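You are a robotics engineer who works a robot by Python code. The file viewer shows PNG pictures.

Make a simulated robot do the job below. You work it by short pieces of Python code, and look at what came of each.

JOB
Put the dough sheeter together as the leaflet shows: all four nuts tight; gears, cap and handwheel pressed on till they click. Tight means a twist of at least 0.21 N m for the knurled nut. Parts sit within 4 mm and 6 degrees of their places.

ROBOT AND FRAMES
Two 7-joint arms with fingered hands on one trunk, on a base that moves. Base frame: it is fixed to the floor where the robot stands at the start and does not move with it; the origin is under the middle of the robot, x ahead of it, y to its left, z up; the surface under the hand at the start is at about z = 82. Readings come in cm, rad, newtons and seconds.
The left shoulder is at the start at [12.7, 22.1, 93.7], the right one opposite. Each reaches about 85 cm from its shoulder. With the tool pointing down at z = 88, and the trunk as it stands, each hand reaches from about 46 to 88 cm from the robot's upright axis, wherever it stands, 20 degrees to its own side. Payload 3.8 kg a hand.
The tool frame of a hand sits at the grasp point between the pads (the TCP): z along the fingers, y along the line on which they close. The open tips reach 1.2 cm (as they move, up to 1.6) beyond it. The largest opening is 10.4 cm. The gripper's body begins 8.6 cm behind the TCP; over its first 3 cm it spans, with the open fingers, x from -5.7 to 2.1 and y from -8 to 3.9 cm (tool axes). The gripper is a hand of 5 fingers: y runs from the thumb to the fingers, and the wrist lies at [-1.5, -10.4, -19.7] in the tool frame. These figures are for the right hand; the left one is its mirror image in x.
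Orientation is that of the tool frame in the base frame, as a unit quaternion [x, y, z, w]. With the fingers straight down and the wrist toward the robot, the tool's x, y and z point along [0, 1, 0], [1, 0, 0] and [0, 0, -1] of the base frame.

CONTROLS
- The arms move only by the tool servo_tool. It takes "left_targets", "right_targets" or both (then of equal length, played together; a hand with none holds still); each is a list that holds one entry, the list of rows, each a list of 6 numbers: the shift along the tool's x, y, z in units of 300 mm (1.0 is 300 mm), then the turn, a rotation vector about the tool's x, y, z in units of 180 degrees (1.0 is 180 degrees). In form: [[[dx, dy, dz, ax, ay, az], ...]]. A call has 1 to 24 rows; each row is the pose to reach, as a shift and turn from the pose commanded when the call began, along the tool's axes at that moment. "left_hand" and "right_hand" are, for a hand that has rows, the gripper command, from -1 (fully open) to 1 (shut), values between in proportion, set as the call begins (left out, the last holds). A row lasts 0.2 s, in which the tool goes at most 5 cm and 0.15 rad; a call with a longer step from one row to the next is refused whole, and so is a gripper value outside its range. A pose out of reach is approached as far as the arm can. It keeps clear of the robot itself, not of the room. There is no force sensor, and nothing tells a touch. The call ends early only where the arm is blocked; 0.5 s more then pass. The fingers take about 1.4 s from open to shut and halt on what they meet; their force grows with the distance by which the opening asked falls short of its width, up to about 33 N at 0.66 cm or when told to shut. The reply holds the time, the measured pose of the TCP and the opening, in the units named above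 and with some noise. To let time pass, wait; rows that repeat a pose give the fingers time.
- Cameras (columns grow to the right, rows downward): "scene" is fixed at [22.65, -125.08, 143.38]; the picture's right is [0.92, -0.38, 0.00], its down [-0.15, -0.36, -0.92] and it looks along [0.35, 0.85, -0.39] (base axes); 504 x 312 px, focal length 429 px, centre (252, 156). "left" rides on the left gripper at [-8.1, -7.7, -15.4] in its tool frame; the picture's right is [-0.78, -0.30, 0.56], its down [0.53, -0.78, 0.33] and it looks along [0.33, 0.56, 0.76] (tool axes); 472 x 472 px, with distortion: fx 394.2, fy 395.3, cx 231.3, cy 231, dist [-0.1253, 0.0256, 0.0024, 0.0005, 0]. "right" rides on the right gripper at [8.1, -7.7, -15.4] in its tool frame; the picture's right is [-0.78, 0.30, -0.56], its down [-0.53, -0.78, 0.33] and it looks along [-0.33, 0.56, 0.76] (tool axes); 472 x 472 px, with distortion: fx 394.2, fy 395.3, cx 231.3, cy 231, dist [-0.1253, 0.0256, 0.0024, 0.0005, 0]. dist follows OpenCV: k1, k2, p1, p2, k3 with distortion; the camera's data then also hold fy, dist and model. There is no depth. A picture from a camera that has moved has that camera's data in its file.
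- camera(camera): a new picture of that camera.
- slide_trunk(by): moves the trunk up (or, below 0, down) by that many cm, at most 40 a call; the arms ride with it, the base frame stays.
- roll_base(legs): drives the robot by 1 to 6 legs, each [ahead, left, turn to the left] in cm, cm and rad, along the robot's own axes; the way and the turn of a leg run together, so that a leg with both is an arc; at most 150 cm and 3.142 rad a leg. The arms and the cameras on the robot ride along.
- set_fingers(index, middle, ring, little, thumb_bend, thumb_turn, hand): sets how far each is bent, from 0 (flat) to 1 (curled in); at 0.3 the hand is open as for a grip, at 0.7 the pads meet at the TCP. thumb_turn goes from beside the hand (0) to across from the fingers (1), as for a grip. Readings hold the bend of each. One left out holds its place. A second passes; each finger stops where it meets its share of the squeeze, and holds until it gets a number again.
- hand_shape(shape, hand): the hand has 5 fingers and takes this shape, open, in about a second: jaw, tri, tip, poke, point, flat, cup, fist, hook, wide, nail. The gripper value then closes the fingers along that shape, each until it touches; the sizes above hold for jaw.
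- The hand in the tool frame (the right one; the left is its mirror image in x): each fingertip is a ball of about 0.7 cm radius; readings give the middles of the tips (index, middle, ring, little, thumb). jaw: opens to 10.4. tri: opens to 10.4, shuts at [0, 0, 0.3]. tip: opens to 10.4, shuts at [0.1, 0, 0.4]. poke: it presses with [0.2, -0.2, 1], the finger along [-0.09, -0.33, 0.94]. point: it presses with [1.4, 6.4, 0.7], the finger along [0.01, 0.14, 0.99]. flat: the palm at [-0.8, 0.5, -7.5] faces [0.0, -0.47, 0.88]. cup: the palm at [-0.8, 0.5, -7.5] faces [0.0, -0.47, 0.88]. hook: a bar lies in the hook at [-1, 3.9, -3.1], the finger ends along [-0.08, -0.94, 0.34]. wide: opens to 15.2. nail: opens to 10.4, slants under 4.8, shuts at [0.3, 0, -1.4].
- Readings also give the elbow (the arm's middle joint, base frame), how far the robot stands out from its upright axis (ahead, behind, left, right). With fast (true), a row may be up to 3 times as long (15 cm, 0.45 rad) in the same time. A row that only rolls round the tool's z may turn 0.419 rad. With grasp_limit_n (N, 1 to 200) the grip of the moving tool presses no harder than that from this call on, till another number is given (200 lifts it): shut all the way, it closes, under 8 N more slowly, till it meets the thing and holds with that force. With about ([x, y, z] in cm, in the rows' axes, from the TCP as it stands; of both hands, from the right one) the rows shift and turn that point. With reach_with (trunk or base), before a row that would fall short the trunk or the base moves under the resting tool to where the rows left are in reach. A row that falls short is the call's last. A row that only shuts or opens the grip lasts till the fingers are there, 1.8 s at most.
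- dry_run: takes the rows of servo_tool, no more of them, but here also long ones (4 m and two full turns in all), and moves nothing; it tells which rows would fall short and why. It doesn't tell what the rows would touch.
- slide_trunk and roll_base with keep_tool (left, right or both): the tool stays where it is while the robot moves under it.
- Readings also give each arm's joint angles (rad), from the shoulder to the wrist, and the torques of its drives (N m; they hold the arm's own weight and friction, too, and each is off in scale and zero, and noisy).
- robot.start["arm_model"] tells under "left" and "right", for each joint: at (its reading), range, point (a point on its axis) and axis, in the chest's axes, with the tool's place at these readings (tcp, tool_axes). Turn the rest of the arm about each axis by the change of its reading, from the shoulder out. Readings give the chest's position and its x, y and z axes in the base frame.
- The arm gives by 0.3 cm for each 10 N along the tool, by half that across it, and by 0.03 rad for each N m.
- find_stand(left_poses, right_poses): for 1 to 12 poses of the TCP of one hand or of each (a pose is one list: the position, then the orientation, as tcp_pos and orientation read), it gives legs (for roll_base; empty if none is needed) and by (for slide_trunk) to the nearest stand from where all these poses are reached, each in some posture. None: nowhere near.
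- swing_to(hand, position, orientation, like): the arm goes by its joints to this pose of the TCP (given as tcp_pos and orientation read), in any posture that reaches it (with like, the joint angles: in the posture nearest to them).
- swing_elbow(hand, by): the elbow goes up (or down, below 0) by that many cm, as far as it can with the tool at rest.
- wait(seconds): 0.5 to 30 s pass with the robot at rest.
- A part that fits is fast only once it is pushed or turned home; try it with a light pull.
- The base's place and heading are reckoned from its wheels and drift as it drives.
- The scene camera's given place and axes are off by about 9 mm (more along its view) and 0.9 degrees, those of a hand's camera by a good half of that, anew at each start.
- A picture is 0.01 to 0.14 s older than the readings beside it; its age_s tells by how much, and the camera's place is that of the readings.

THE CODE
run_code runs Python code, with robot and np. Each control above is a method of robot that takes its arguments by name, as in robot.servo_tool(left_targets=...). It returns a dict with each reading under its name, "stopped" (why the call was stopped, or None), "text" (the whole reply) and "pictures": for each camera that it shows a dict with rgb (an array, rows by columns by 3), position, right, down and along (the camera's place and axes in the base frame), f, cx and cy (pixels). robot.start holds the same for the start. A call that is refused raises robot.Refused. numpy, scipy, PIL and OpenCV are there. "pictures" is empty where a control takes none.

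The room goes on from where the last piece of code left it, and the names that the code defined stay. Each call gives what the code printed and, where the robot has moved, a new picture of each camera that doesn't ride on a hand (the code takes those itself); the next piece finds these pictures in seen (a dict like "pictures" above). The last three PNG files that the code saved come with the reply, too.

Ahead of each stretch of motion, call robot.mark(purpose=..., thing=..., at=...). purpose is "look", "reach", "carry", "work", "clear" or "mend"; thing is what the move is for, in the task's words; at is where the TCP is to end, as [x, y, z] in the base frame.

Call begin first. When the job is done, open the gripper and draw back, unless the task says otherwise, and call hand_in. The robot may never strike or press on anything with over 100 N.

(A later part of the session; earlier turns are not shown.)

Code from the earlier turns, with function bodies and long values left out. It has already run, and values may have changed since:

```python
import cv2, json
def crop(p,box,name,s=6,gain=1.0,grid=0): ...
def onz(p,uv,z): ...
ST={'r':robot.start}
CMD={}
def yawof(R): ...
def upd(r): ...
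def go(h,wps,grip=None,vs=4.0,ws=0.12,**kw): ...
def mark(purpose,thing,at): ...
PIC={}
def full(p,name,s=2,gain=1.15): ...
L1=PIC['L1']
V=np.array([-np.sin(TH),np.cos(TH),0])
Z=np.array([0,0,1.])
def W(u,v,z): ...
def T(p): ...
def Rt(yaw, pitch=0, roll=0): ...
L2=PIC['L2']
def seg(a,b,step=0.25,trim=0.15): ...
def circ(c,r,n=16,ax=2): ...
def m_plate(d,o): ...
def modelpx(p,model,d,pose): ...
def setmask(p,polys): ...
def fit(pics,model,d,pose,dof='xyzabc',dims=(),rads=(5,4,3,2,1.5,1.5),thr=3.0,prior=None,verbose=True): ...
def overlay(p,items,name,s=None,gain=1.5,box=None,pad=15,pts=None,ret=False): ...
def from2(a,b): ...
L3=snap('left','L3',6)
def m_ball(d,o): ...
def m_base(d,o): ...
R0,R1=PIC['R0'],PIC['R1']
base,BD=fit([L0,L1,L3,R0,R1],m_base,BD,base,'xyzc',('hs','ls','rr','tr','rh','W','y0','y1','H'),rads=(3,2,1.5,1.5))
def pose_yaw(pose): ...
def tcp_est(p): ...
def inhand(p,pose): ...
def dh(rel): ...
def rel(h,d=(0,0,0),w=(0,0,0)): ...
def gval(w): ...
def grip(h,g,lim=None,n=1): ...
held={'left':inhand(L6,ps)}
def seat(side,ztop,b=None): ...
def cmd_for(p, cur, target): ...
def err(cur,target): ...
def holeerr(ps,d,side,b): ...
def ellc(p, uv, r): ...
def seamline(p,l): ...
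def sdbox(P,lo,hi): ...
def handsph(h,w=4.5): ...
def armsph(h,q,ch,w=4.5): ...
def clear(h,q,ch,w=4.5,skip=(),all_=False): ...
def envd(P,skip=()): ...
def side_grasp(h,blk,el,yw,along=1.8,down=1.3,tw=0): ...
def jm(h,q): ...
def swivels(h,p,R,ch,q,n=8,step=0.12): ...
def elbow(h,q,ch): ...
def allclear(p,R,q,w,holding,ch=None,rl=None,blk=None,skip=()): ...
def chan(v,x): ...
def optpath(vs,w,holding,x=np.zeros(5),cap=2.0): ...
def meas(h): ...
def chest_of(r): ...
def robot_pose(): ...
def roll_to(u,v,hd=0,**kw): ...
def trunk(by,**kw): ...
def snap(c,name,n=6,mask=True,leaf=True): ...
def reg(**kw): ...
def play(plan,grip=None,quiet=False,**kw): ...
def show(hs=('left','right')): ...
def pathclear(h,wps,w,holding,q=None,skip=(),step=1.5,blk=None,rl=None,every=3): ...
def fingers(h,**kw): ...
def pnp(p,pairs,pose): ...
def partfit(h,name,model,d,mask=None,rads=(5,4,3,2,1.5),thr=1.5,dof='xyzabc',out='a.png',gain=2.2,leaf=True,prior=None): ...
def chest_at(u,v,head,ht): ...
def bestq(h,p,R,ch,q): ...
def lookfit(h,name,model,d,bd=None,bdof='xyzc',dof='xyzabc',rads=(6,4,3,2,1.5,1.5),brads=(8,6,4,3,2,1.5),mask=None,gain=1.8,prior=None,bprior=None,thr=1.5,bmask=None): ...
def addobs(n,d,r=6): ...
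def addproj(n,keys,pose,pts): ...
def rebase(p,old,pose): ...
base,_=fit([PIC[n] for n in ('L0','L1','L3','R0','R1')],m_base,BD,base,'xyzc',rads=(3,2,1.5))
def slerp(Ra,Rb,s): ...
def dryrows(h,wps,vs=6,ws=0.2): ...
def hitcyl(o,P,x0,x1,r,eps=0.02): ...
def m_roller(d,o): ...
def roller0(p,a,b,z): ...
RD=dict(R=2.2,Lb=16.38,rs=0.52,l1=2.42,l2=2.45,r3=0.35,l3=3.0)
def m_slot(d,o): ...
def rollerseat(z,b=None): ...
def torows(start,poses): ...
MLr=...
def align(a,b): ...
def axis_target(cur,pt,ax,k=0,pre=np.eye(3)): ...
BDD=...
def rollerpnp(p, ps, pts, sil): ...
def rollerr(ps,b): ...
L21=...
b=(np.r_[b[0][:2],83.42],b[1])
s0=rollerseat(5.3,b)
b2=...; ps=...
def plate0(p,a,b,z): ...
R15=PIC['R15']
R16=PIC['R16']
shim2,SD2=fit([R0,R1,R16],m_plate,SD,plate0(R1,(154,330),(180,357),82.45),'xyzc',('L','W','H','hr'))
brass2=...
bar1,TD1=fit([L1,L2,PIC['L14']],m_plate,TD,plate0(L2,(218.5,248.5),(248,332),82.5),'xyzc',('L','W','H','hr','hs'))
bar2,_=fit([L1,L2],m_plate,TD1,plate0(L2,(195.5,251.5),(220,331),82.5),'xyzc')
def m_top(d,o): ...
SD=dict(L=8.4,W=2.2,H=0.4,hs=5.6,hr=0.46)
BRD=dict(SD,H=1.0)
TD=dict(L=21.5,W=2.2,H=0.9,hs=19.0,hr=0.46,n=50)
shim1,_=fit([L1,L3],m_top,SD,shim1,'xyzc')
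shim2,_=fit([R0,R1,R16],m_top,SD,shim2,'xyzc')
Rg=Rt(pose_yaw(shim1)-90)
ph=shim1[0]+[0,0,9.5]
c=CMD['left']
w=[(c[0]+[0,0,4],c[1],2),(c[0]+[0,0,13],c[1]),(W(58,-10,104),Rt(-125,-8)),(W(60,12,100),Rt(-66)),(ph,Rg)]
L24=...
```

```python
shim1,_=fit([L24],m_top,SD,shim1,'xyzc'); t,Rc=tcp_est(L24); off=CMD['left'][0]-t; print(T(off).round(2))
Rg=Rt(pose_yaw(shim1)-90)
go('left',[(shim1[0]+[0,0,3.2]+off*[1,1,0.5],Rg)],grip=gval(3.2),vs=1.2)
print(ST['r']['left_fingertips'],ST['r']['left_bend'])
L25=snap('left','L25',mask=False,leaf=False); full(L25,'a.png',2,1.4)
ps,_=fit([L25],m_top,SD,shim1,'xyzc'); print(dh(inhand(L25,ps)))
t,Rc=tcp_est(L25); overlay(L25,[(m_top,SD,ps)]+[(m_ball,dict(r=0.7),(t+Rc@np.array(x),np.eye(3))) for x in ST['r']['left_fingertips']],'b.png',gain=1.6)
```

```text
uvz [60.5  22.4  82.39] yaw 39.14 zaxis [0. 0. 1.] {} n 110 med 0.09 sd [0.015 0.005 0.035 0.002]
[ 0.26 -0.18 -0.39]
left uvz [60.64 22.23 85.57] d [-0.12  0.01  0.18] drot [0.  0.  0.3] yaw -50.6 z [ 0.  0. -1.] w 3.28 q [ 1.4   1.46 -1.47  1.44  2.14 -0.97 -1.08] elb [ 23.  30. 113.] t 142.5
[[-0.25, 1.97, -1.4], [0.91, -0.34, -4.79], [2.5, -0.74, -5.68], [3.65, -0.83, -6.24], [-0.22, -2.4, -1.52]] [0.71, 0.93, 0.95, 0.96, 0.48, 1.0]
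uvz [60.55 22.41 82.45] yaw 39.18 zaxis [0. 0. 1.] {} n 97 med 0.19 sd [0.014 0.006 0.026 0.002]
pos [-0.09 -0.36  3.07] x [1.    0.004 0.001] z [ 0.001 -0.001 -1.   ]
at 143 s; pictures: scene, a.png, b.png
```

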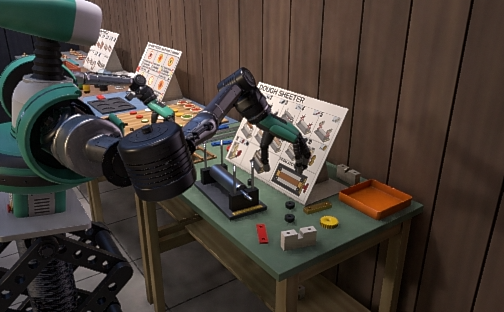

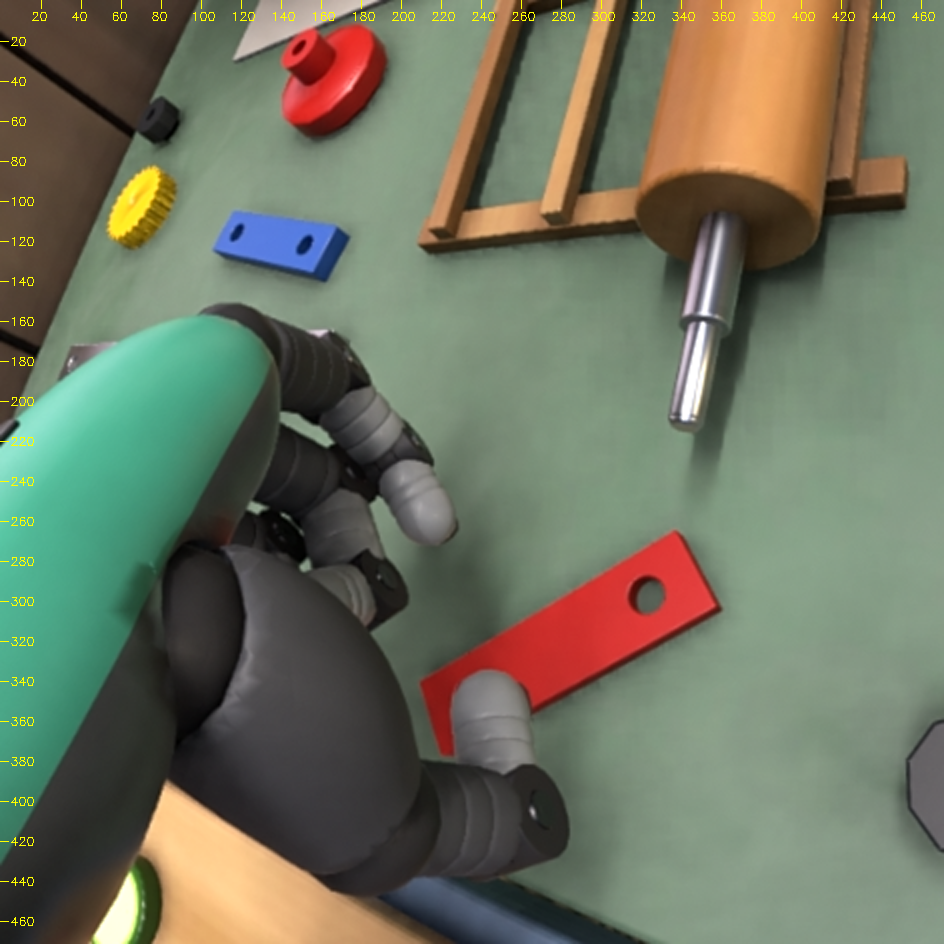

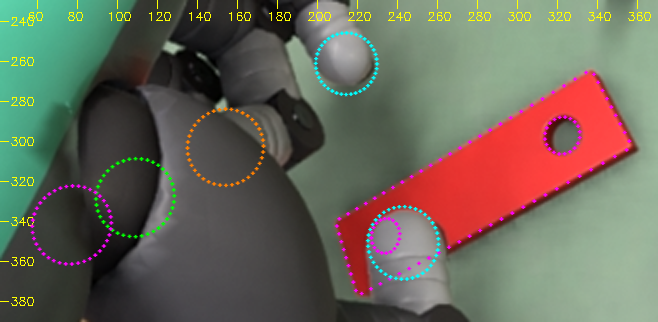

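```python
go('left',[rel('left',(0.15,-0.15,3.4))+(1.2,),rel('left',(0.15,-0.15,4.35))+(0.35,)])
print(ST['r']['left_fingertips'],ST['r']['left_bend'],ST['r']['left_joint torques'])
L26=snap('left','L26',mask=False,leaf=False); full(L26,'a.png',2,1.6)
ps2,_=fit([L26],m_top,SD,ps,'xyzc'); print(dh(inhand(L26,ps2)))
```

```text
left uvz [60.75 22.42 81.36] d [-0.04 -0.01  0.32] drot [-0.  -0.3  0.3] yaw -50.5 z [ 0. -0. -1.] w 3.28 q [ 1.31  1.42 -1.49  1.39  2.2  -0.89 -1.18] elb [ 24.  29. 111.] t 144.1
[[-0.23, 2.28, -1.34], [0.94, -0.41, -4.66], [2.49, -0.69, -5.55], [3.68, -0.89, -6.15], [-0.22, -2.4, -1.52]] [0.7, 0.93, 0.95, 0.96, 0.5, 1.0] [6.97, 6.01, 5.68, -1.08, -0.05, -0.23, 0.02]
uvz [60.6  22.3  82.33] yaw 38.95 zaxis [0. 0. 1.] {} n 71 med 0.13 sd [0.02  0.006 0.037 0.002]
pos [-0.19 -0.09 -1.03] x [1.    0.008 0.002] z [ 0.002  0.004 -1.   ]
at 144 s; pictures: scene, a.png
```

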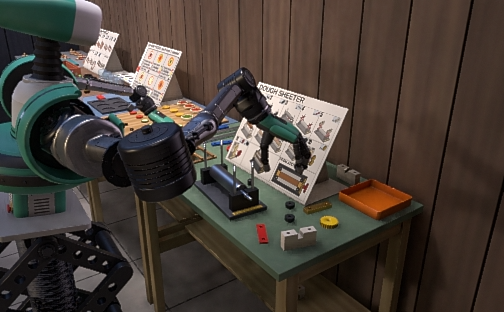

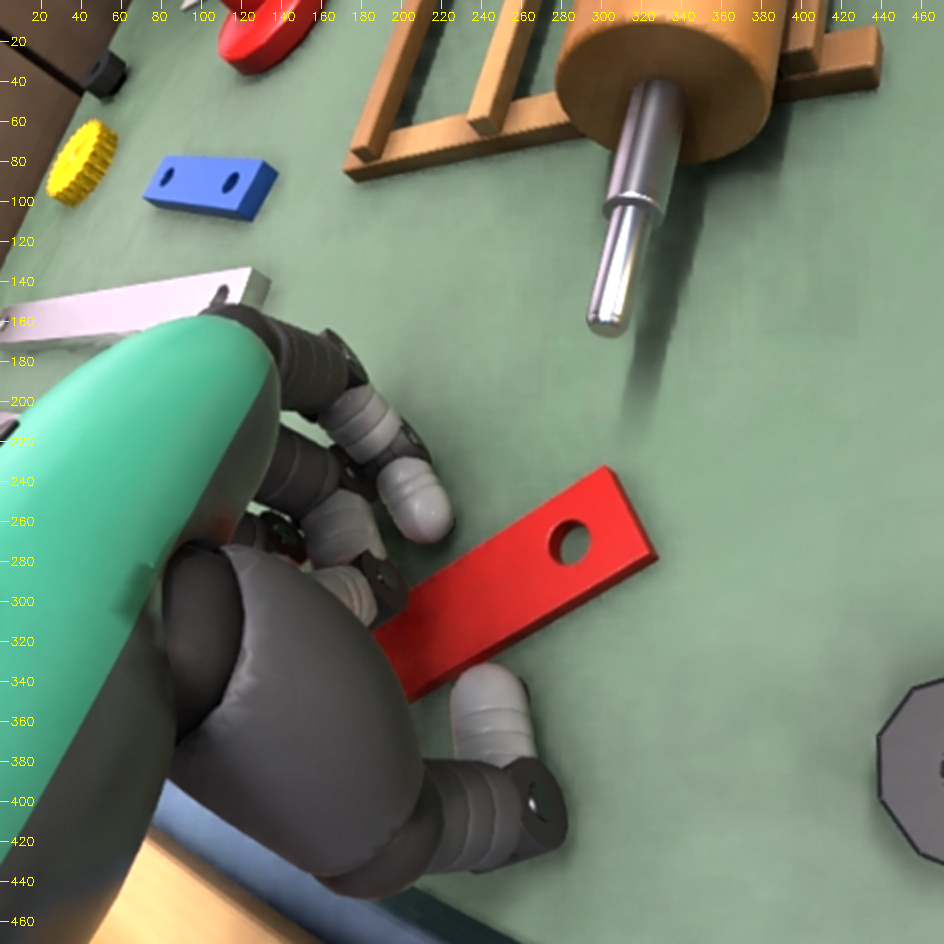

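```python
grip('left',1,5)
mark('carry','red shim',seat(1,12)[0])
go('left',[rel('left',w=(0,0,3.2))],vs=0.8); print(ST['r']['left_fingertips'])
L27=snap('left','L27',mask=False,leaf=False); full(L27,'a.png',2,1.6)
```

```text
left uvz [60.74 22.42 81.34] d [-0.05 -0.    0.3 ] drot [-0.  -0.3  0.3] yaw -50.5 z [ 0. -0. -1.] w 2.37 q [ 1.31  1.42 -1.49  1.39  2.2  -0.89 -1.18] elb [ 24.  29. 111.] t 144.8
[[-0.25, 1.77, -1.41], [0.94, -0.41, -4.66], [2.49, -0.69, -5.55], [3.68, -0.89, -6.15], [-0.14, -1.89, -1.52]] [0.72, 0.93, 0.95, 0.96, 0.5, 1.0]
left uvz [60.75 22.31 84.16] d [-0.04 -0.12 -0.08] drot [0.1 0.1 0.3] yaw -50.6 z [-0.  0. -1.] w 1.75 q [ 1.35  1.45 -1.45  1.43  2.15 -0.95 -1.11] elb [ 23.  30. 112.] t 146.4
[[-0.33, 1.66, -1.41], [0.95, -0.34, -5.62], [2.43, -0.59, -6.38], [3.69, -0.55, -6.88], [-0.4, -1.73, -1.55]]
at 146 s; pictures: scene, a.png
```

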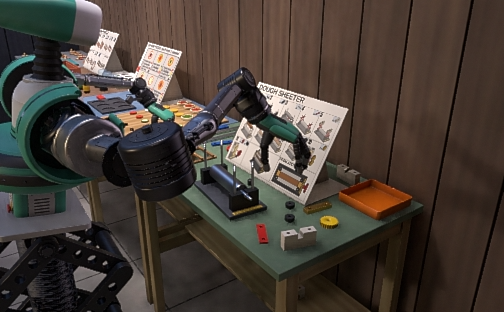

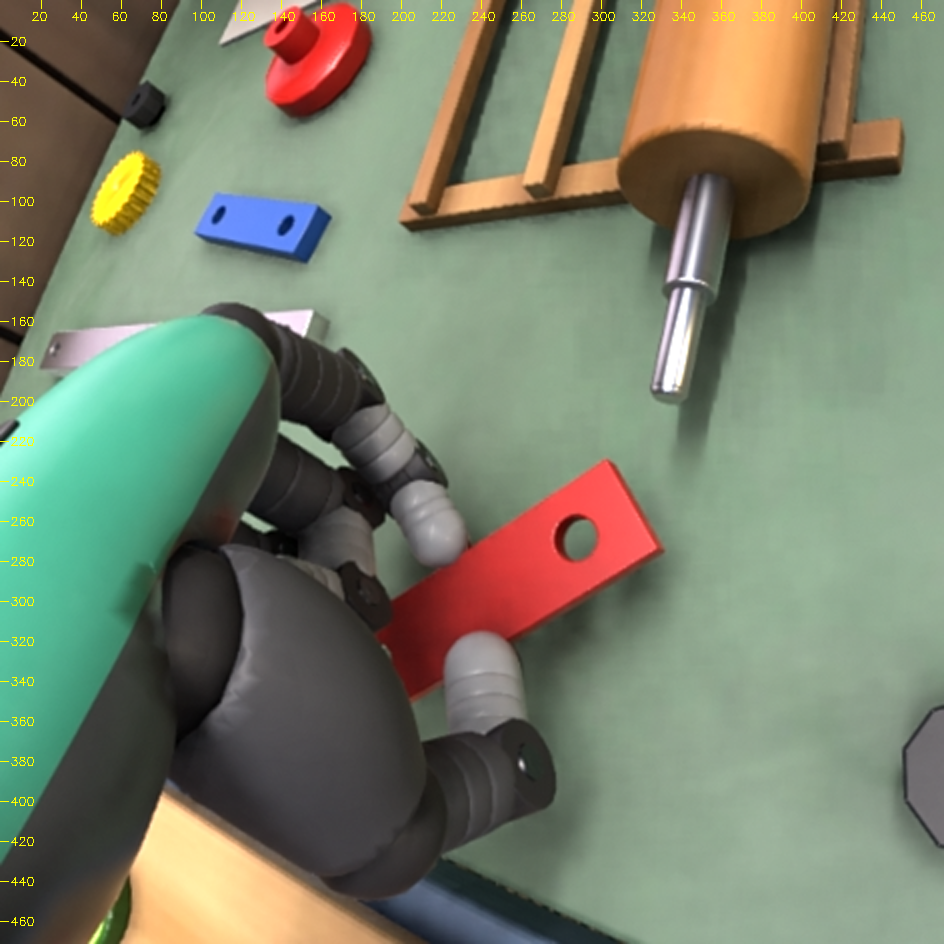

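```python
MLn=[[(0,212),(30,183),(105,150),(160,166),(200,200),(236,258),(234,278),(214,286),(196,302),(196,318),(208,348),(220,340),(222,322),(240,313),(262,322),(265,358),(280,385),(276,402),(225,428),(200,450),(165,440),(86,384),(45,472),(0,472)]]
setmask(L27,MLn); t,Rc=tcp_est(L27); hh=inhand(L26,ps2); ps=(t+Rc@hh[0],Rc@hh[1])
ps,_=fit([L27],m_top,SD,ps,'xyzabc',rads=(6,4,3,2,1.5,1.5)); held['left']=inhand(L27,ps); print(dh(held['left']))
overlay(L27,[(m_top,SD,ps)],'c.png',gain=1.3)
tg_=seat(1,BD['rh']+SD['H']+2.0); tg_=(tg_[0],tg_[1])
c=cmd_for(L27,ps,tg_); print(yawof(c[1])-12.8,T(c[0]))
c0=CMD['left']; w=[(c0[0]+[0,0,7],c0[1],2.5),(W(58,4,100),slerp(c0[1],c[1],0.5)),(c[0]+V*5+Z*1.5,c[1]),(c[0],c[1],2.0)]
if dryrows('left',w):
    go('left',w,vs=3.5)
    L28,ps,b=lookfit('left','L28',m_top,SD,BDD,mask=MLn,gain=1.4,rads=(4,3,2,1.5),thr=3); print(err(ps,seat(1,BD['rh']+SD['H'],b))); print(holeerr(ps,SD,1,b))
```

```text
uvz [60.53 22.3  85.15] yaw 40.58 zaxis [-0.111  0.082  0.99 ] {} n 54 med 0.10 sd [0.053 0.019 0.095 0.02  0.026 0.009]
pos [-0.27 -0.06 -0.96] x [ 0.999 -0.018 -0.03 ] z [-0.033 -0.133 -0.991]
-97.56861237613204 [ 57.25077066 -20.84748267  98.35365028]
dry 14 ok
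left uvz [ 57.16 -20.86  98.34] d [-0.09 -0.01 -0.01] drot [-0.3 -0.1  0.2] yaw -97.4 z [-0.02  0.13 -0.99] w 1.75 q [ 1.71  0.6  -1.42  1.61  1.9  -1.32 -0.63] elb [ 42.  14. 114.] t 150.6
L28 leaf pts 0
uvz [ 56.96 -20.73  99.44] yaw -8.21 zaxis [-0.044 -0.025  0.999] {} n 53 med 0.12 sd [0.024 0.031 0.097 0.02  0.025 0.007]
 in hand pos [-0.24 -0.06 -1.  ] x [ 0.997  0.009 -0.078] z [-0.077 -0.098 -0.992] shift 0.05
uvz [ 56.11 -30.23  83.3 ] yaw -6.19 zaxis [0. 0. 1.] {} n 285 med 0.26 sd [0.009 0.012 0.016 0.001]
err xyz [-0.182  0.032  2.321] rot [ 1.74 -2.35 -1.98]
[[-0.169 -0.055  2.435]
 [-0.161  0.142  2.208]]
at 151 s; pictures: scene, c.png, a.png, b.png
```

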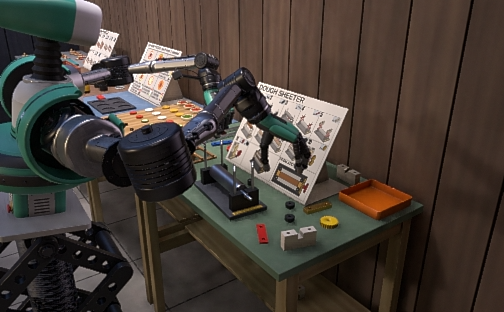

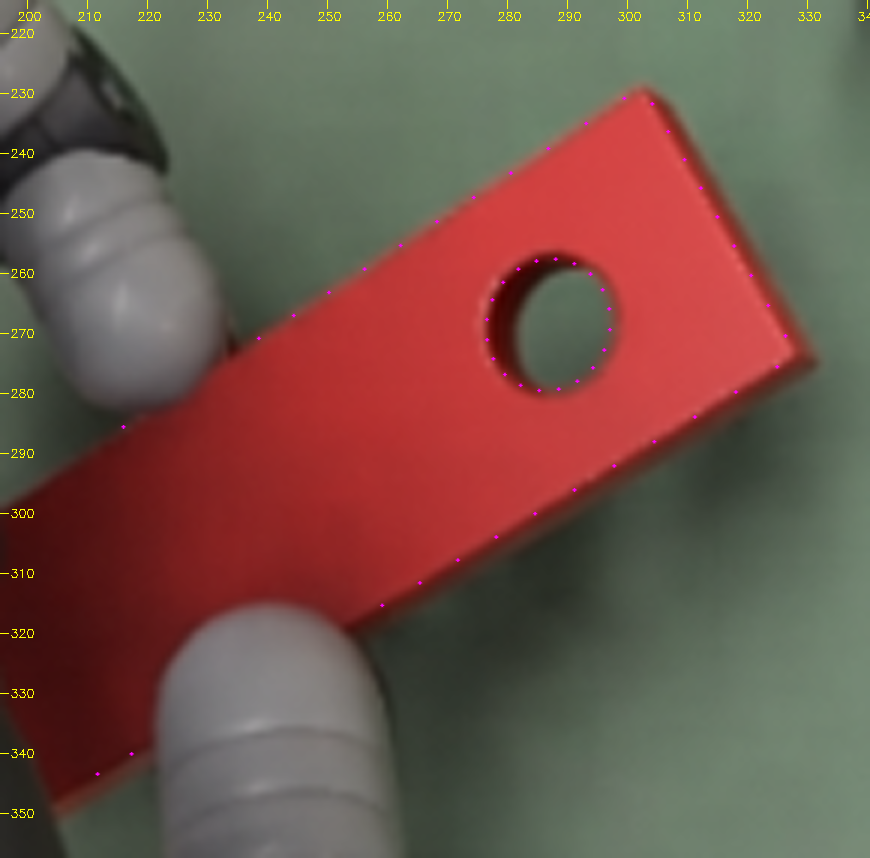

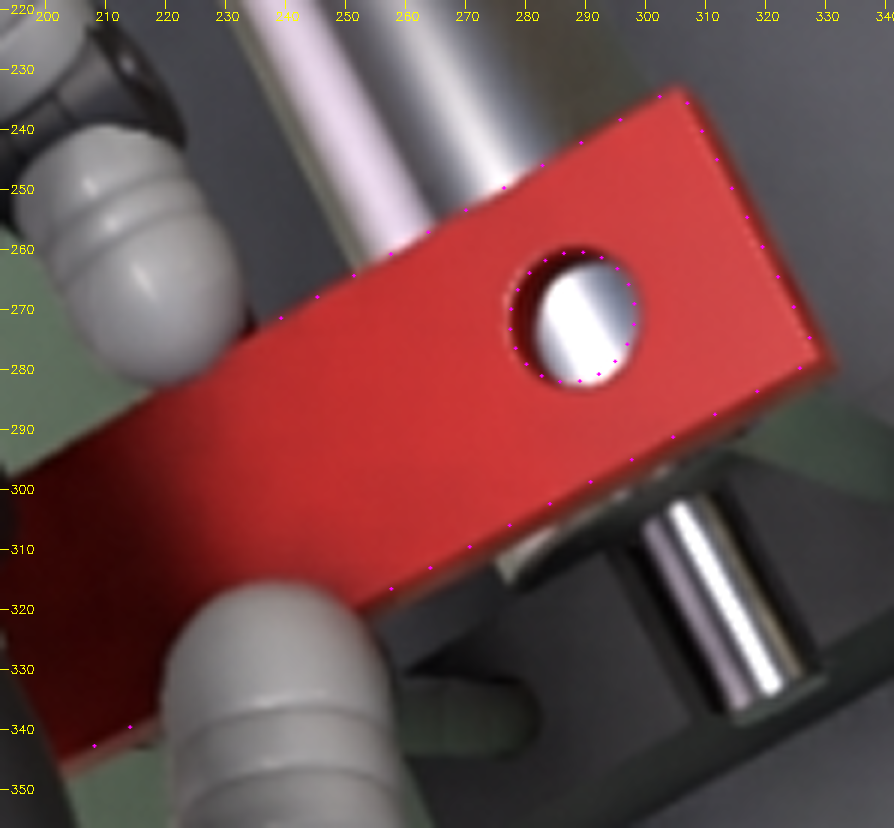

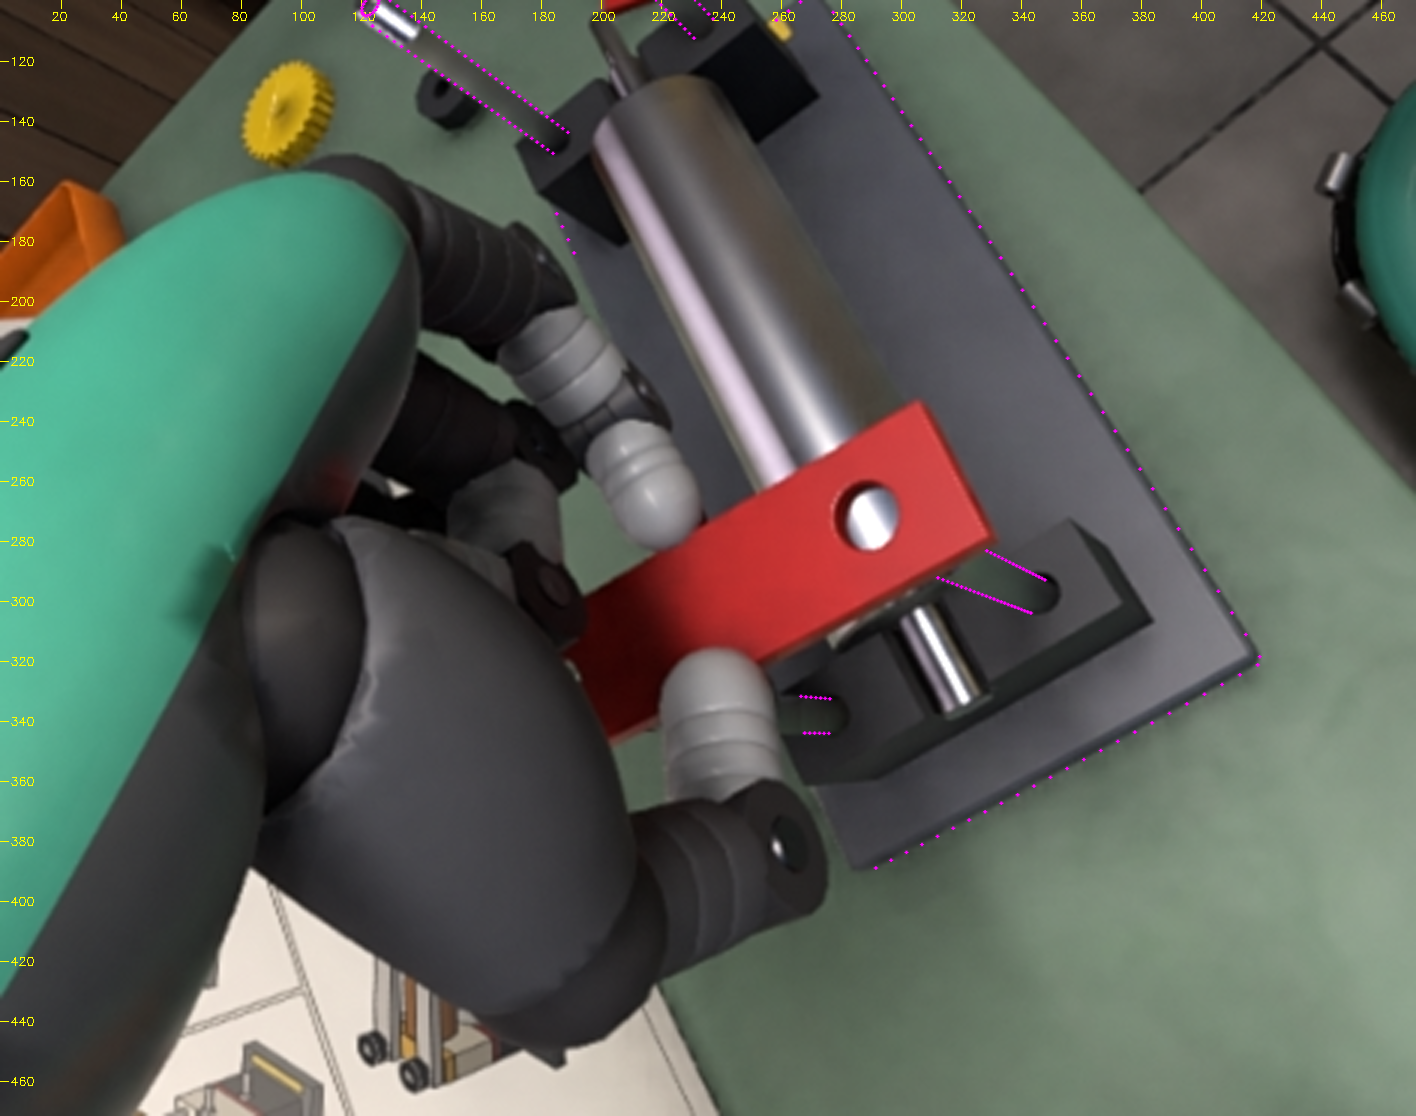

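```python
def m_flat(d,o):
    L,Wd,H,hs,hr=[d[k] for k in ('L','W','H','hs','hr')]; n=d.get('n',26)*2; E=[]; vis=[]
    def add(e,v): E.append(e); vis.append(np.ones(len(e),bool)&v)
    for s in (-1,1):
        add(seg((-L/2,s*Wd/2,0),(L/2,s*Wd/2,0),n),True); add(seg((-L/2,s*Wd/2,-H),(L/2,s*Wd/2,-H),n),(s*o[1]-Wd/2)/o[2]*H>0.06)
        add(seg((s*L/2,-Wd/2,0),(s*L/2,Wd/2,0),14),True); add(seg((s*L/2,-Wd/2,-H),(s*L/2,Wd/2,-H),14),(s*o[0]-L/2)/o[2]*H>0.06)
        c=np.array([s*hs/2,0,0]); e=circ(c,hr,36); w=(o-c)[:2]; add(e,True)
        e=circ(c-[0,0,H],hr,36); P=e[:,:3]; X=P+(o-P)*(H/(o[2]+H)); add(e,np.linalg.norm(X[:,:2]-c[:2],axis=1)<hr-0.07)
    return np.vstack(E),np.concatenate(vis)
setmask(L26,[[(0,212),(105,150),(200,200),(230,258),(226,275),(206,285),(206,310),(190,318),(208,352),(222,345),(240,326),(264,335),(290,400),(200,450),(0,472)]])
p26,SDf=fit([L26],m_flat,SD,ps2,'xyzc',('H','hr','L'),rads=(2,1.5,1.2,1.2),thr=3)
p24,_=fit([L24],m_flat,SDf,shim1,'xyzc',('L','W','hr'),rads=(1.5,1.2,1.2),thr=3)
_,_=fit([L26],m_flat,SDf,p26,'xyzabc',rads=(1.5,1.2,1.2),thr=3)
for p in (L27,L28):
    t,Rc=tcp_est(p); hh=inhand(L26,p26); q0_=(t+Rc@hh[0],Rc@hh[1])
    q1,_=fit([p],m_top,SDf,q0_,'xyzc',rads=(6,4,3,2)); q2,_=fit([p],m_flat,SDf,q1,'xyzabc',rads=(2.5,2,1.5,1.2,1.2,1.2),thr=3); print(dh(inhand(p,q2)))
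overlay(L28,[(m_flat,SDf,q2)],'a.png',gain=1.4); print(holeerr(q2,SDf,1,b))
```

```text
uvz [60.59 22.31 82.37] yaw 39.03 zaxis [0. 0. 1.] {'H': 0.542, 'hr': 0.481, 'L': 8.414} n 180 med 0.09 sd [0.022 0.004 0.038 0.001 0.01  0.004 0.014]
uvz [60.42 22.4  82.56] yaw 39.18 zaxis [0. 0. 1.] {'L': 8.357, 'W': 2.168, 'hr': 0.477} n 294 med 0.09 sd [0.022 0.005 0.05  0.001 0.022 0.007 0.004]
uvz [60.59 22.32 82.38] yaw 39.14 zaxis [-0.002 -0.004  1.   ] {} n 180 med 0.09 sd [0.019 0.006 0.037 0.007 0.006 0.003]
uvz [60.11 22.41 85.83] yaw 39.73 zaxis [ 0.002 -0.002  1.   ] {} n 54 med 0.18 sd [0.029 0.01  0.053 0.004]
uvz [60.59 22.26 84.99] yaw 39.88 zaxis [-0.101  0.114  0.988] {} n 145 med 0.12 sd [0.023 0.008 0.042 0.009 0.009 0.004]
pos [-0.25  0.01 -0.8 ] x [ 1.    -0.006 -0.003] z [-0.004 -0.152 -0.988]
uvz [ 56.82 -20.57  99.83] yaw -9.55 zaxis [ 0.016 -0.136  0.991] {} n 56 med 0.24 sd [0.017 0.021 0.066 0.005]
uvz [ 56.98 -20.8   99.23] yaw -8.59 zaxis [-0.015 -0.002  1.   ] {} n 149 med 0.10 sd [0.01  0.013 0.045 0.009 0.009 0.002]
pos [-0.2   0.02 -0.8 ] x [ 0.998  0.019 -0.054] z [-0.051 -0.124 -0.991]
[[-0.152 -0.145  2.017]
 [-0.147  0.089  1.934]]
at 151 s; pictures: a.png
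```

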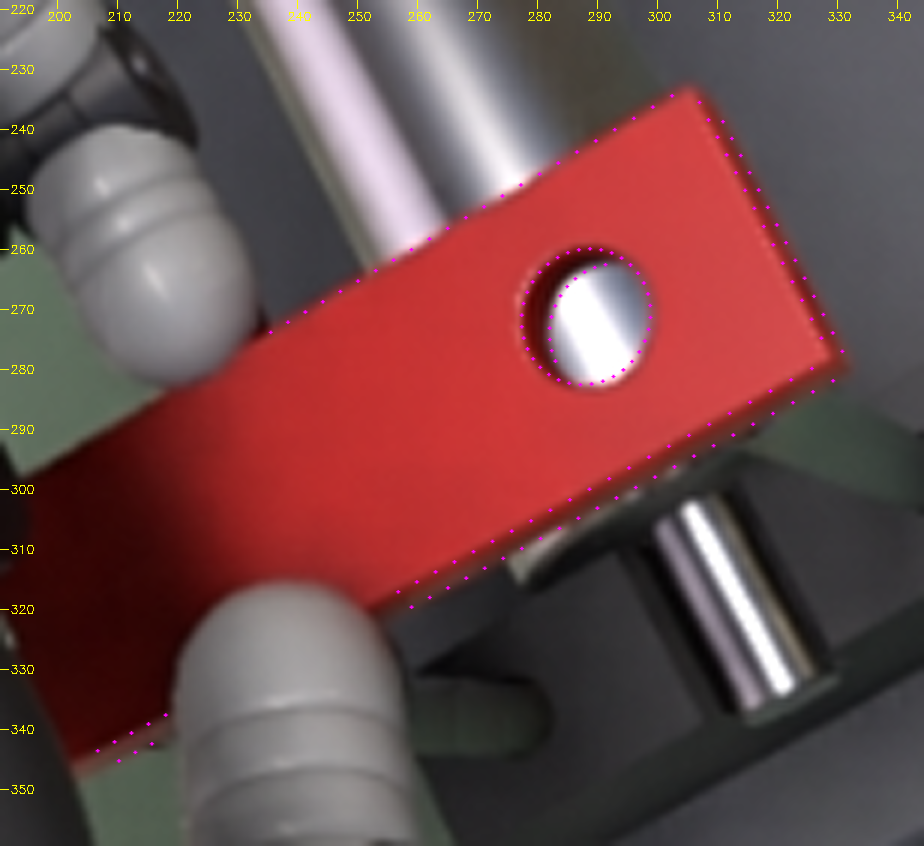

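```python
SD.update(hr=0.48); SDf.update(H=0.5,L=8.4)
def avgpose(a,b,s=0.5): return (a[0]*(1-s)+b[0]*s,slerp(a[1],b[1],s))
def flatfit(p,ps,d,df,rads=(5,4,3,2,1.5)):
    a,_=fit([p],m_top,d,ps,'xyzabc',rads=rads,thr=3,prior=[1,1,1,.05,.05,.05]); c,_=fit([p],m_flat,df,a,'xyzabc',rads=(2,1.5,1.2,1.2),thr=3,prior=[1,1,1,.05,.05,.05]); return avgpose(a,c,0.6)
ps=flatfit(L28,ps,SD,SDf); held['left']=inhand(L28,ps); b=(np.r_[b[0][:2],83.38],b[1]); print(holeerr(ps,SD,1,b))
go('left',[cmd_for(L28,ps,seat(1,BD['rh']+SD['H']+0.25,b))],vs=0.9)
def flatlook(h,name,d,df,bd,mask,side,bmask=None,rads=(5,4,3,2,1.5)):
    p=snap(h,name,mask=False); setmask(p,mask); t,R=tcp_est(p); old=held[h]
    ps=flatfit(p,(t+R@old[0],R@old[1]),d,df,rads); held[h]=inhand(p,ps); print(' in hand',dh(held[h]),'shift %.2f'%np.linalg.norm(held[h][0]-old[0]))
    q=dict(p); uv,_,_=modelpx(p,m_flat,df,ps); m=p['mask'].copy(); cv2.fillConvexPoly(m,cv2.convexHull(uv.astype(np.int32)),1)
    for poly in (bmask or []): cv2.fillPoly(m,[np.array(poly,np.int32)],1)
    q['mask']=cv2.dilate(m,np.ones((7,7),np.uint8)); p['q']=q
    b,_=fit([q],m_base,bd,base,'xyzc',rads=(8,6,4,3,2,1.5),prior=[1,1,0.03,1,1,1])
    overlay(p,[(m_flat,df,ps)],'a.png',gain=1.4); overlay(q,[(m_base,bd,b)],'b.png',gain=1.5,box=(0,40,472,472),s=2)
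    if side is not None: print(holeerr(ps,d,side,b))
    return p,ps,b
L29,ps,b=flatlook('left','L29',SD,SDf,BDD,MLn,1)
def m_tip(d,o):
    E=circ((0,0,0),0.29,24); return E,np.ones(24,bool)
tipB=(b[0]+b[1]@[-2.8,9.5,BD['rh']],np.eye(3)); overlay(L29,[(m_tip,{},tipB),(m_flat,SDf,ps)],'c.png',gain=1.6,box=(262,245,315,298),s=14)
```

```text
uvz [ 56.97 -20.79  99.28] yaw -8.46 zaxis [-0.027 -0.007  1.   ] {} n 59 med 0.07 sd [0.023 0.03  0.09  0.019 0.023 0.007]
uvz [ 56.95 -20.77  99.31] yaw -8.70 zaxis [-0.011 -0.022  1.   ] {} n 154 med 0.12 sd [0.011 0.015 0.051 0.009 0.011 0.003]
[[-0.172 -0.119  2.142]
 [-0.167  0.117  2.059]]
left uvz [ 57.33 -20.81  96.37] d [-0.07  0.06 -0.13] drot [-0.   0.1 -0.1] yaw -95.4 z [-0.04  0.12 -0.99] w 1.75 q [ 1.68  0.61 -1.43  1.61  1.88 -1.28 -0.61] elb [ 42.  14. 113.] t 151.7
L29 leaf pts 0
uvz [ 57.35 -20.91  97.29] yaw -6.40 zaxis [-0.003  0.007  1.   ] {} n 59 med 0.07 sd [0.023 0.029 0.087 0.019 0.023 0.007]
uvz [ 57.34 -20.88  97.36] yaw -6.50 zaxis [ 0.002 -0.01   1.   ] {} n 153 med 0.11 sd [0.011 0.017 0.053 0.01  0.011 0.004]
 in hand pos [-0.22 -0.01 -0.86] x [ 0.998  0.02  -0.054] z [-0.052 -0.112 -0.992] shift 0.00
uvz [ 56.18 -30.22  83.41] yaw -6.11 zaxis [0. 0. 1.] {} n 269 med 0.22 sd [0.007 0.009 0.011 0.001]
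[[ 0.158 -0.118  0.101]
 [ 0.158 -0.084  0.101]]
at 152 s; pictures: scene, a.png, b.png, c.png
```

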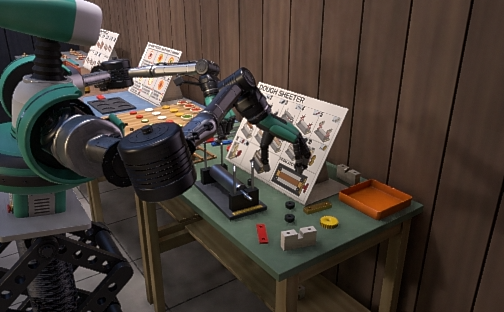

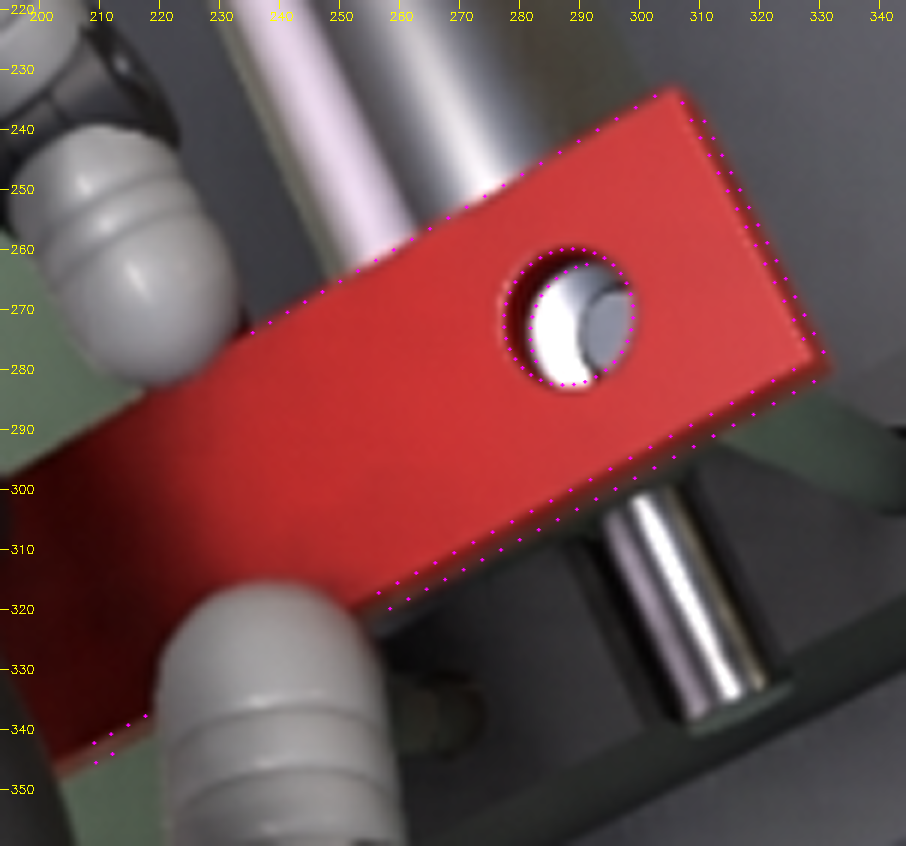

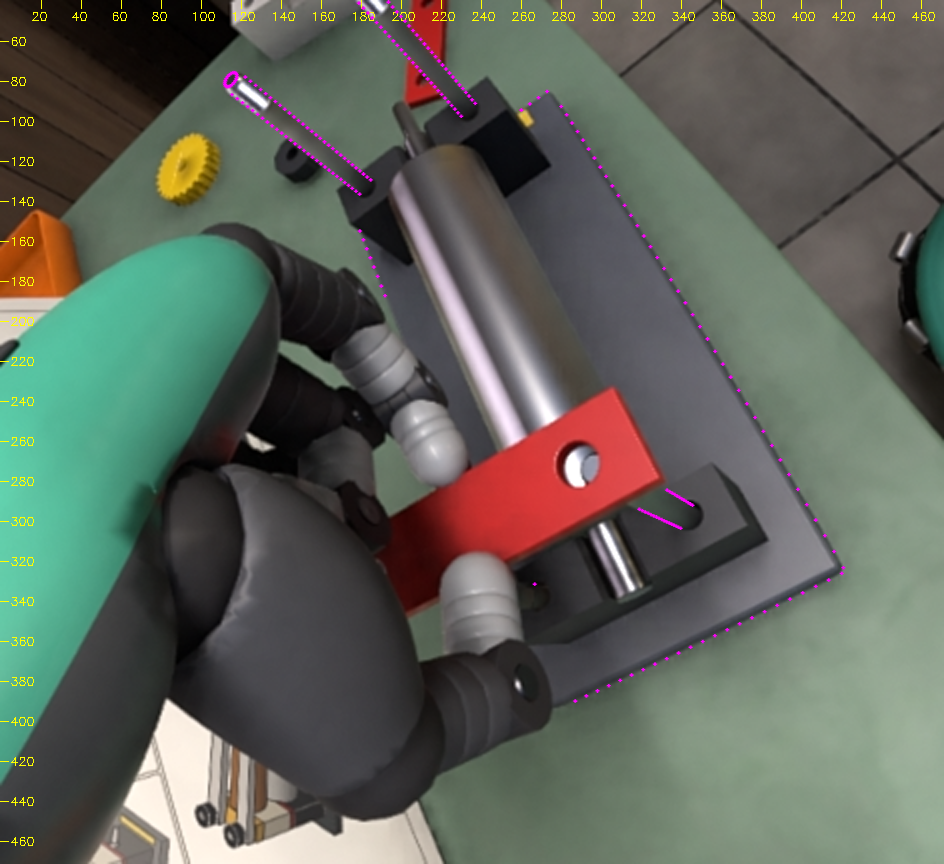

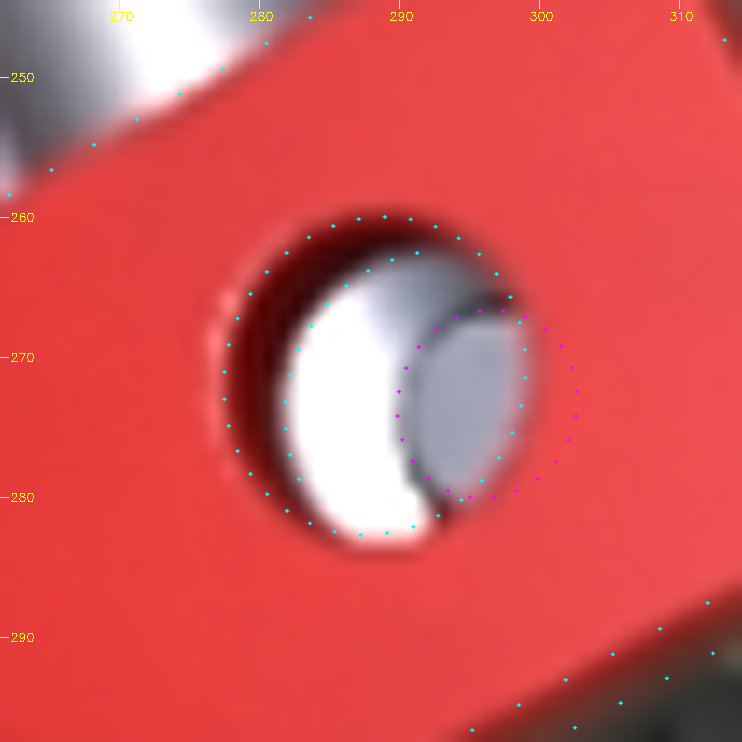

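```python
c0=cmd_for(L29,ps,seat(1,BD['rh']+SD['H']+0.1,b))
go('left',[(c0[0],c0[1],0.3),(c0[0]-[0,0,0.9],c0[1],0.3)])
L30,ps,b=flatlook('left','L30',SD,SDf,BDD,MLn,1); full(L30,'c.png',2,1.3)
```

```text
left uvz [ 57.16 -20.96  95.58] d [-0.11 -0.21 -0.02] drot [0.2 0.3 0. ] yaw -94.9 z [-0.04  0.12 -0.99] w 1.75 q [ 1.66  0.62 -1.43  1.62  1.87 -1.26 -0.61] elb [ 42.  14. 113.] t 152.9
L30 leaf pts 0
uvz [ 57.17 -20.85  96.26] yaw -6.23 zaxis [0.013 0.042 0.999] {} n 61 med 0.09 sd [0.032 0.052 0.165 0.032 0.027 0.008]
uvz [ 57.13 -20.71  96.65] yaw -5.98 zaxis [-0.009 -0.022  1.   ] {} n 149 med 0.10 sd [0.011 0.015 0.049 0.009 0.011 0.004]
 in hand pos [-0.22  0.02 -0.84] x [ 0.998  0.023 -0.056] z [-0.053 -0.118 -0.992] shift 0.03
uvz [ 56.18 -30.2   83.25] yaw -5.99 zaxis [0. 0. 1.] {} n 254 med 0.20 sd [0.005 0.008 0.014 0.   ]
[[-0.023 -0.024 -0.57 ]
 [-0.023 -0.016 -0.574]]
at 153 s; pictures: scene, a.png, b.png, c.png
```

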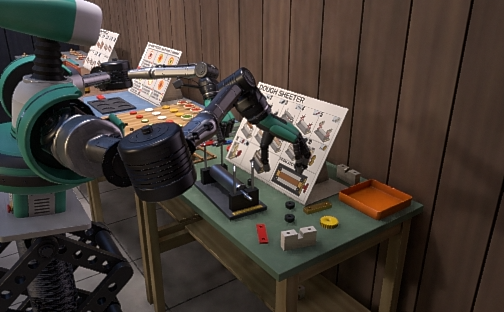

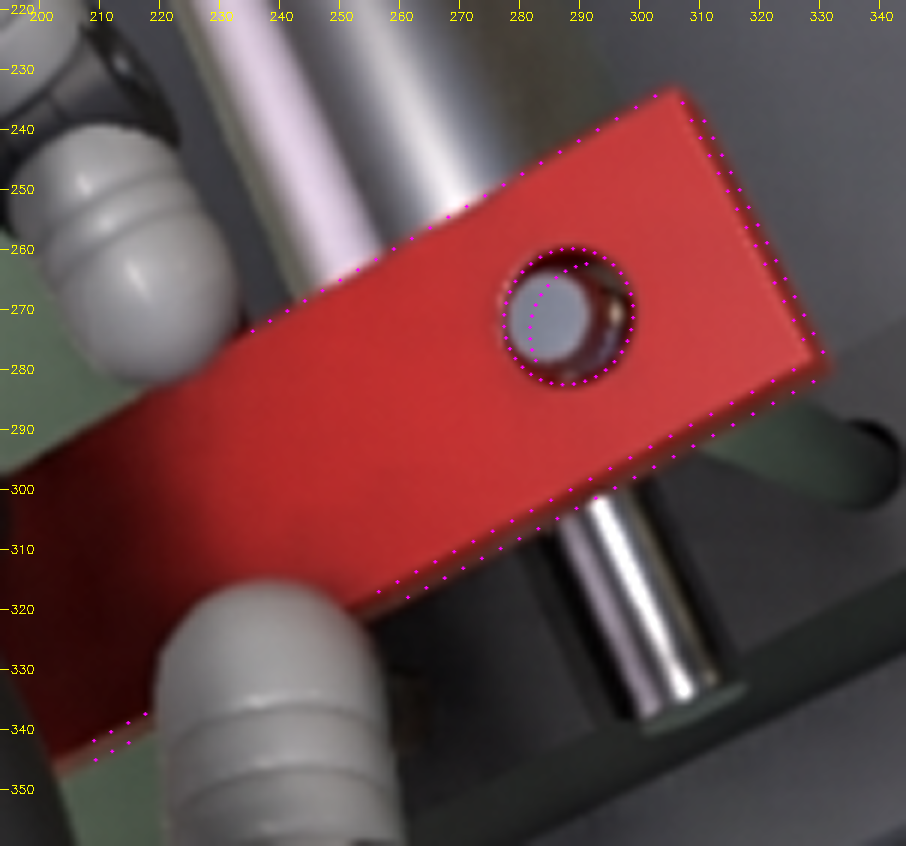

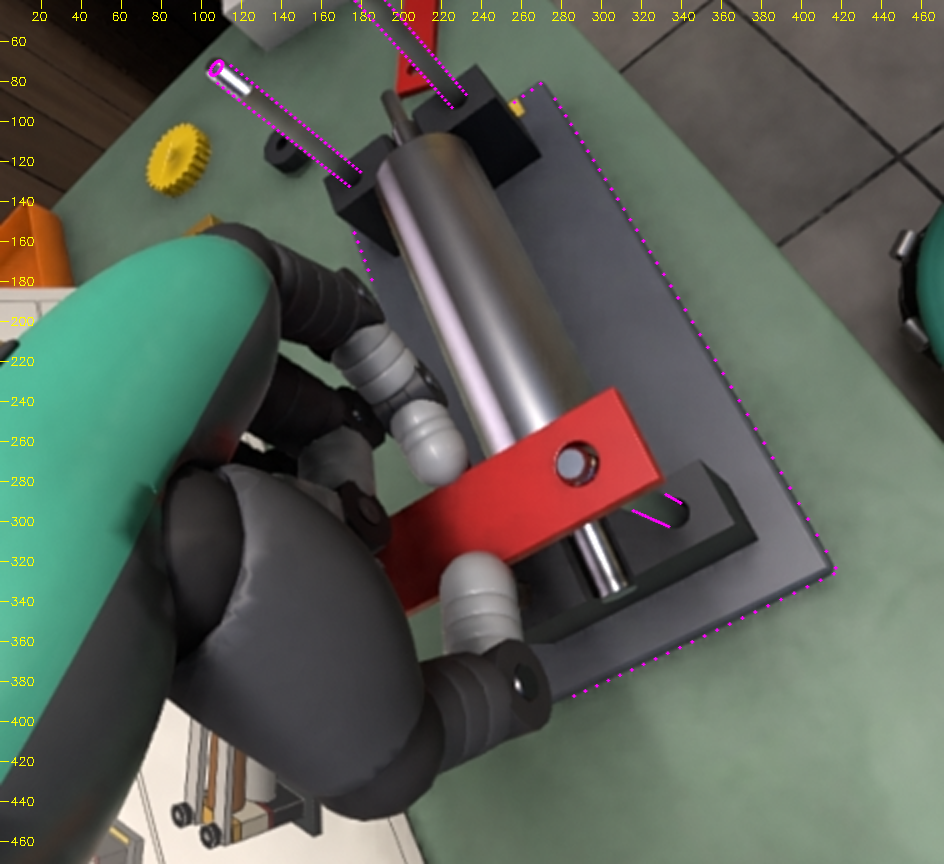

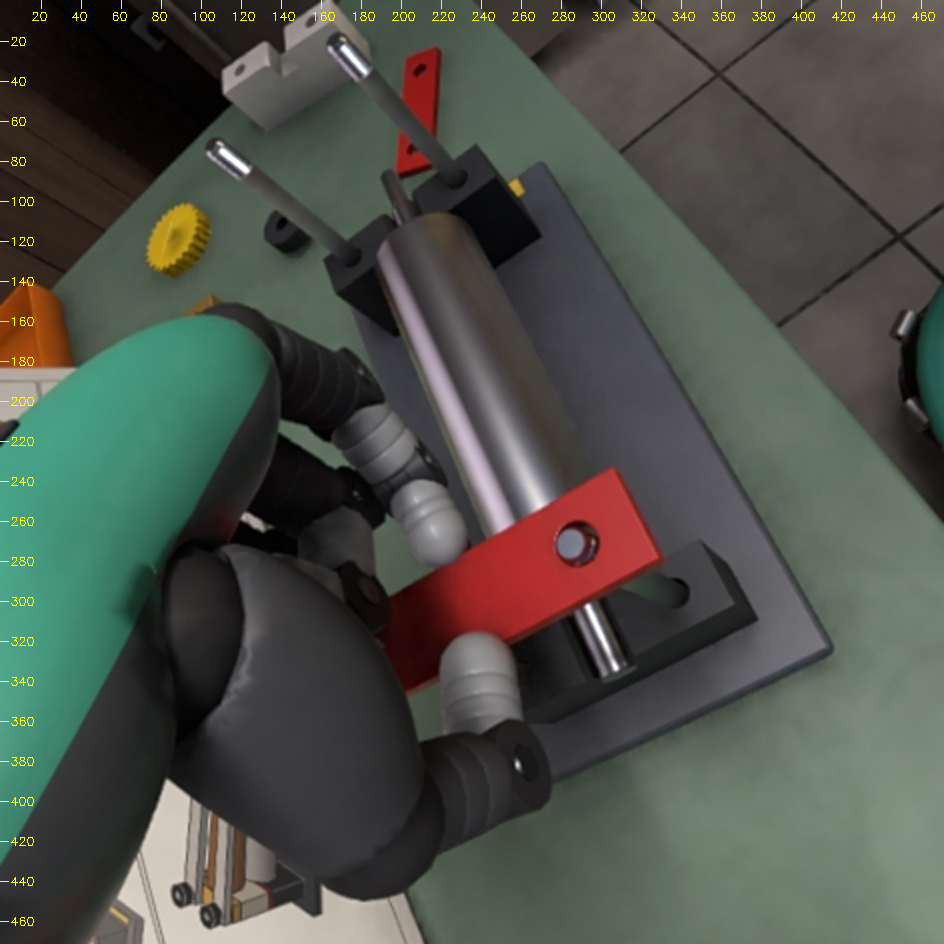

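```python
go('left',[rel('left',w=(0,0,-0.9))],vs=0.45)
mark('clear','red shim',CMD['left'][0]+[0,0,5])
grip('left',gval(3.8),200)
L31=snap('left','L31',mask=False); full(L31,'a.png',2,1.3)
S6=snap('scene','S6'); crop(S6,(170,130,290,230),'b.png',8,1.5,grid=10)
```

```text
left uvz [ 57.34 -20.77  94.94] d [ 0.08 -0.02  0.24] drot [0.2 0.3 0. ] yaw -94.9 z [-0.04  0.12 -0.99] w 1.75 q [ 1.65  0.62 -1.44  1.62  1.86 -1.25 -0.61] elb [ 42.  14. 113.] t 153.6
left uvz [ 57.37 -20.78  94.89] d [ 0.11 -0.04  0.19] drot [0.2 0.3 0. ] yaw -94.9 z [-0.04  0.12 -0.99] w 3.74 q [ 1.65  0.62 -1.44  1.62  1.86 -1.25 -0.62] elb [ 42.  14. 113.] t 155.1
[[-0.17, 2.64, -1.45], [0.92, -0.4, -4.71], [2.49, -0.6, -5.58], [3.74, -0.77, -6.26], [-0.16, -2.71, -1.53]] [0.66, 0.93, 0.96, 0.97, 0.45, 1.0]
L31 leaf pts 0
at 155 s; pictures: scene, a.png, b.png
```

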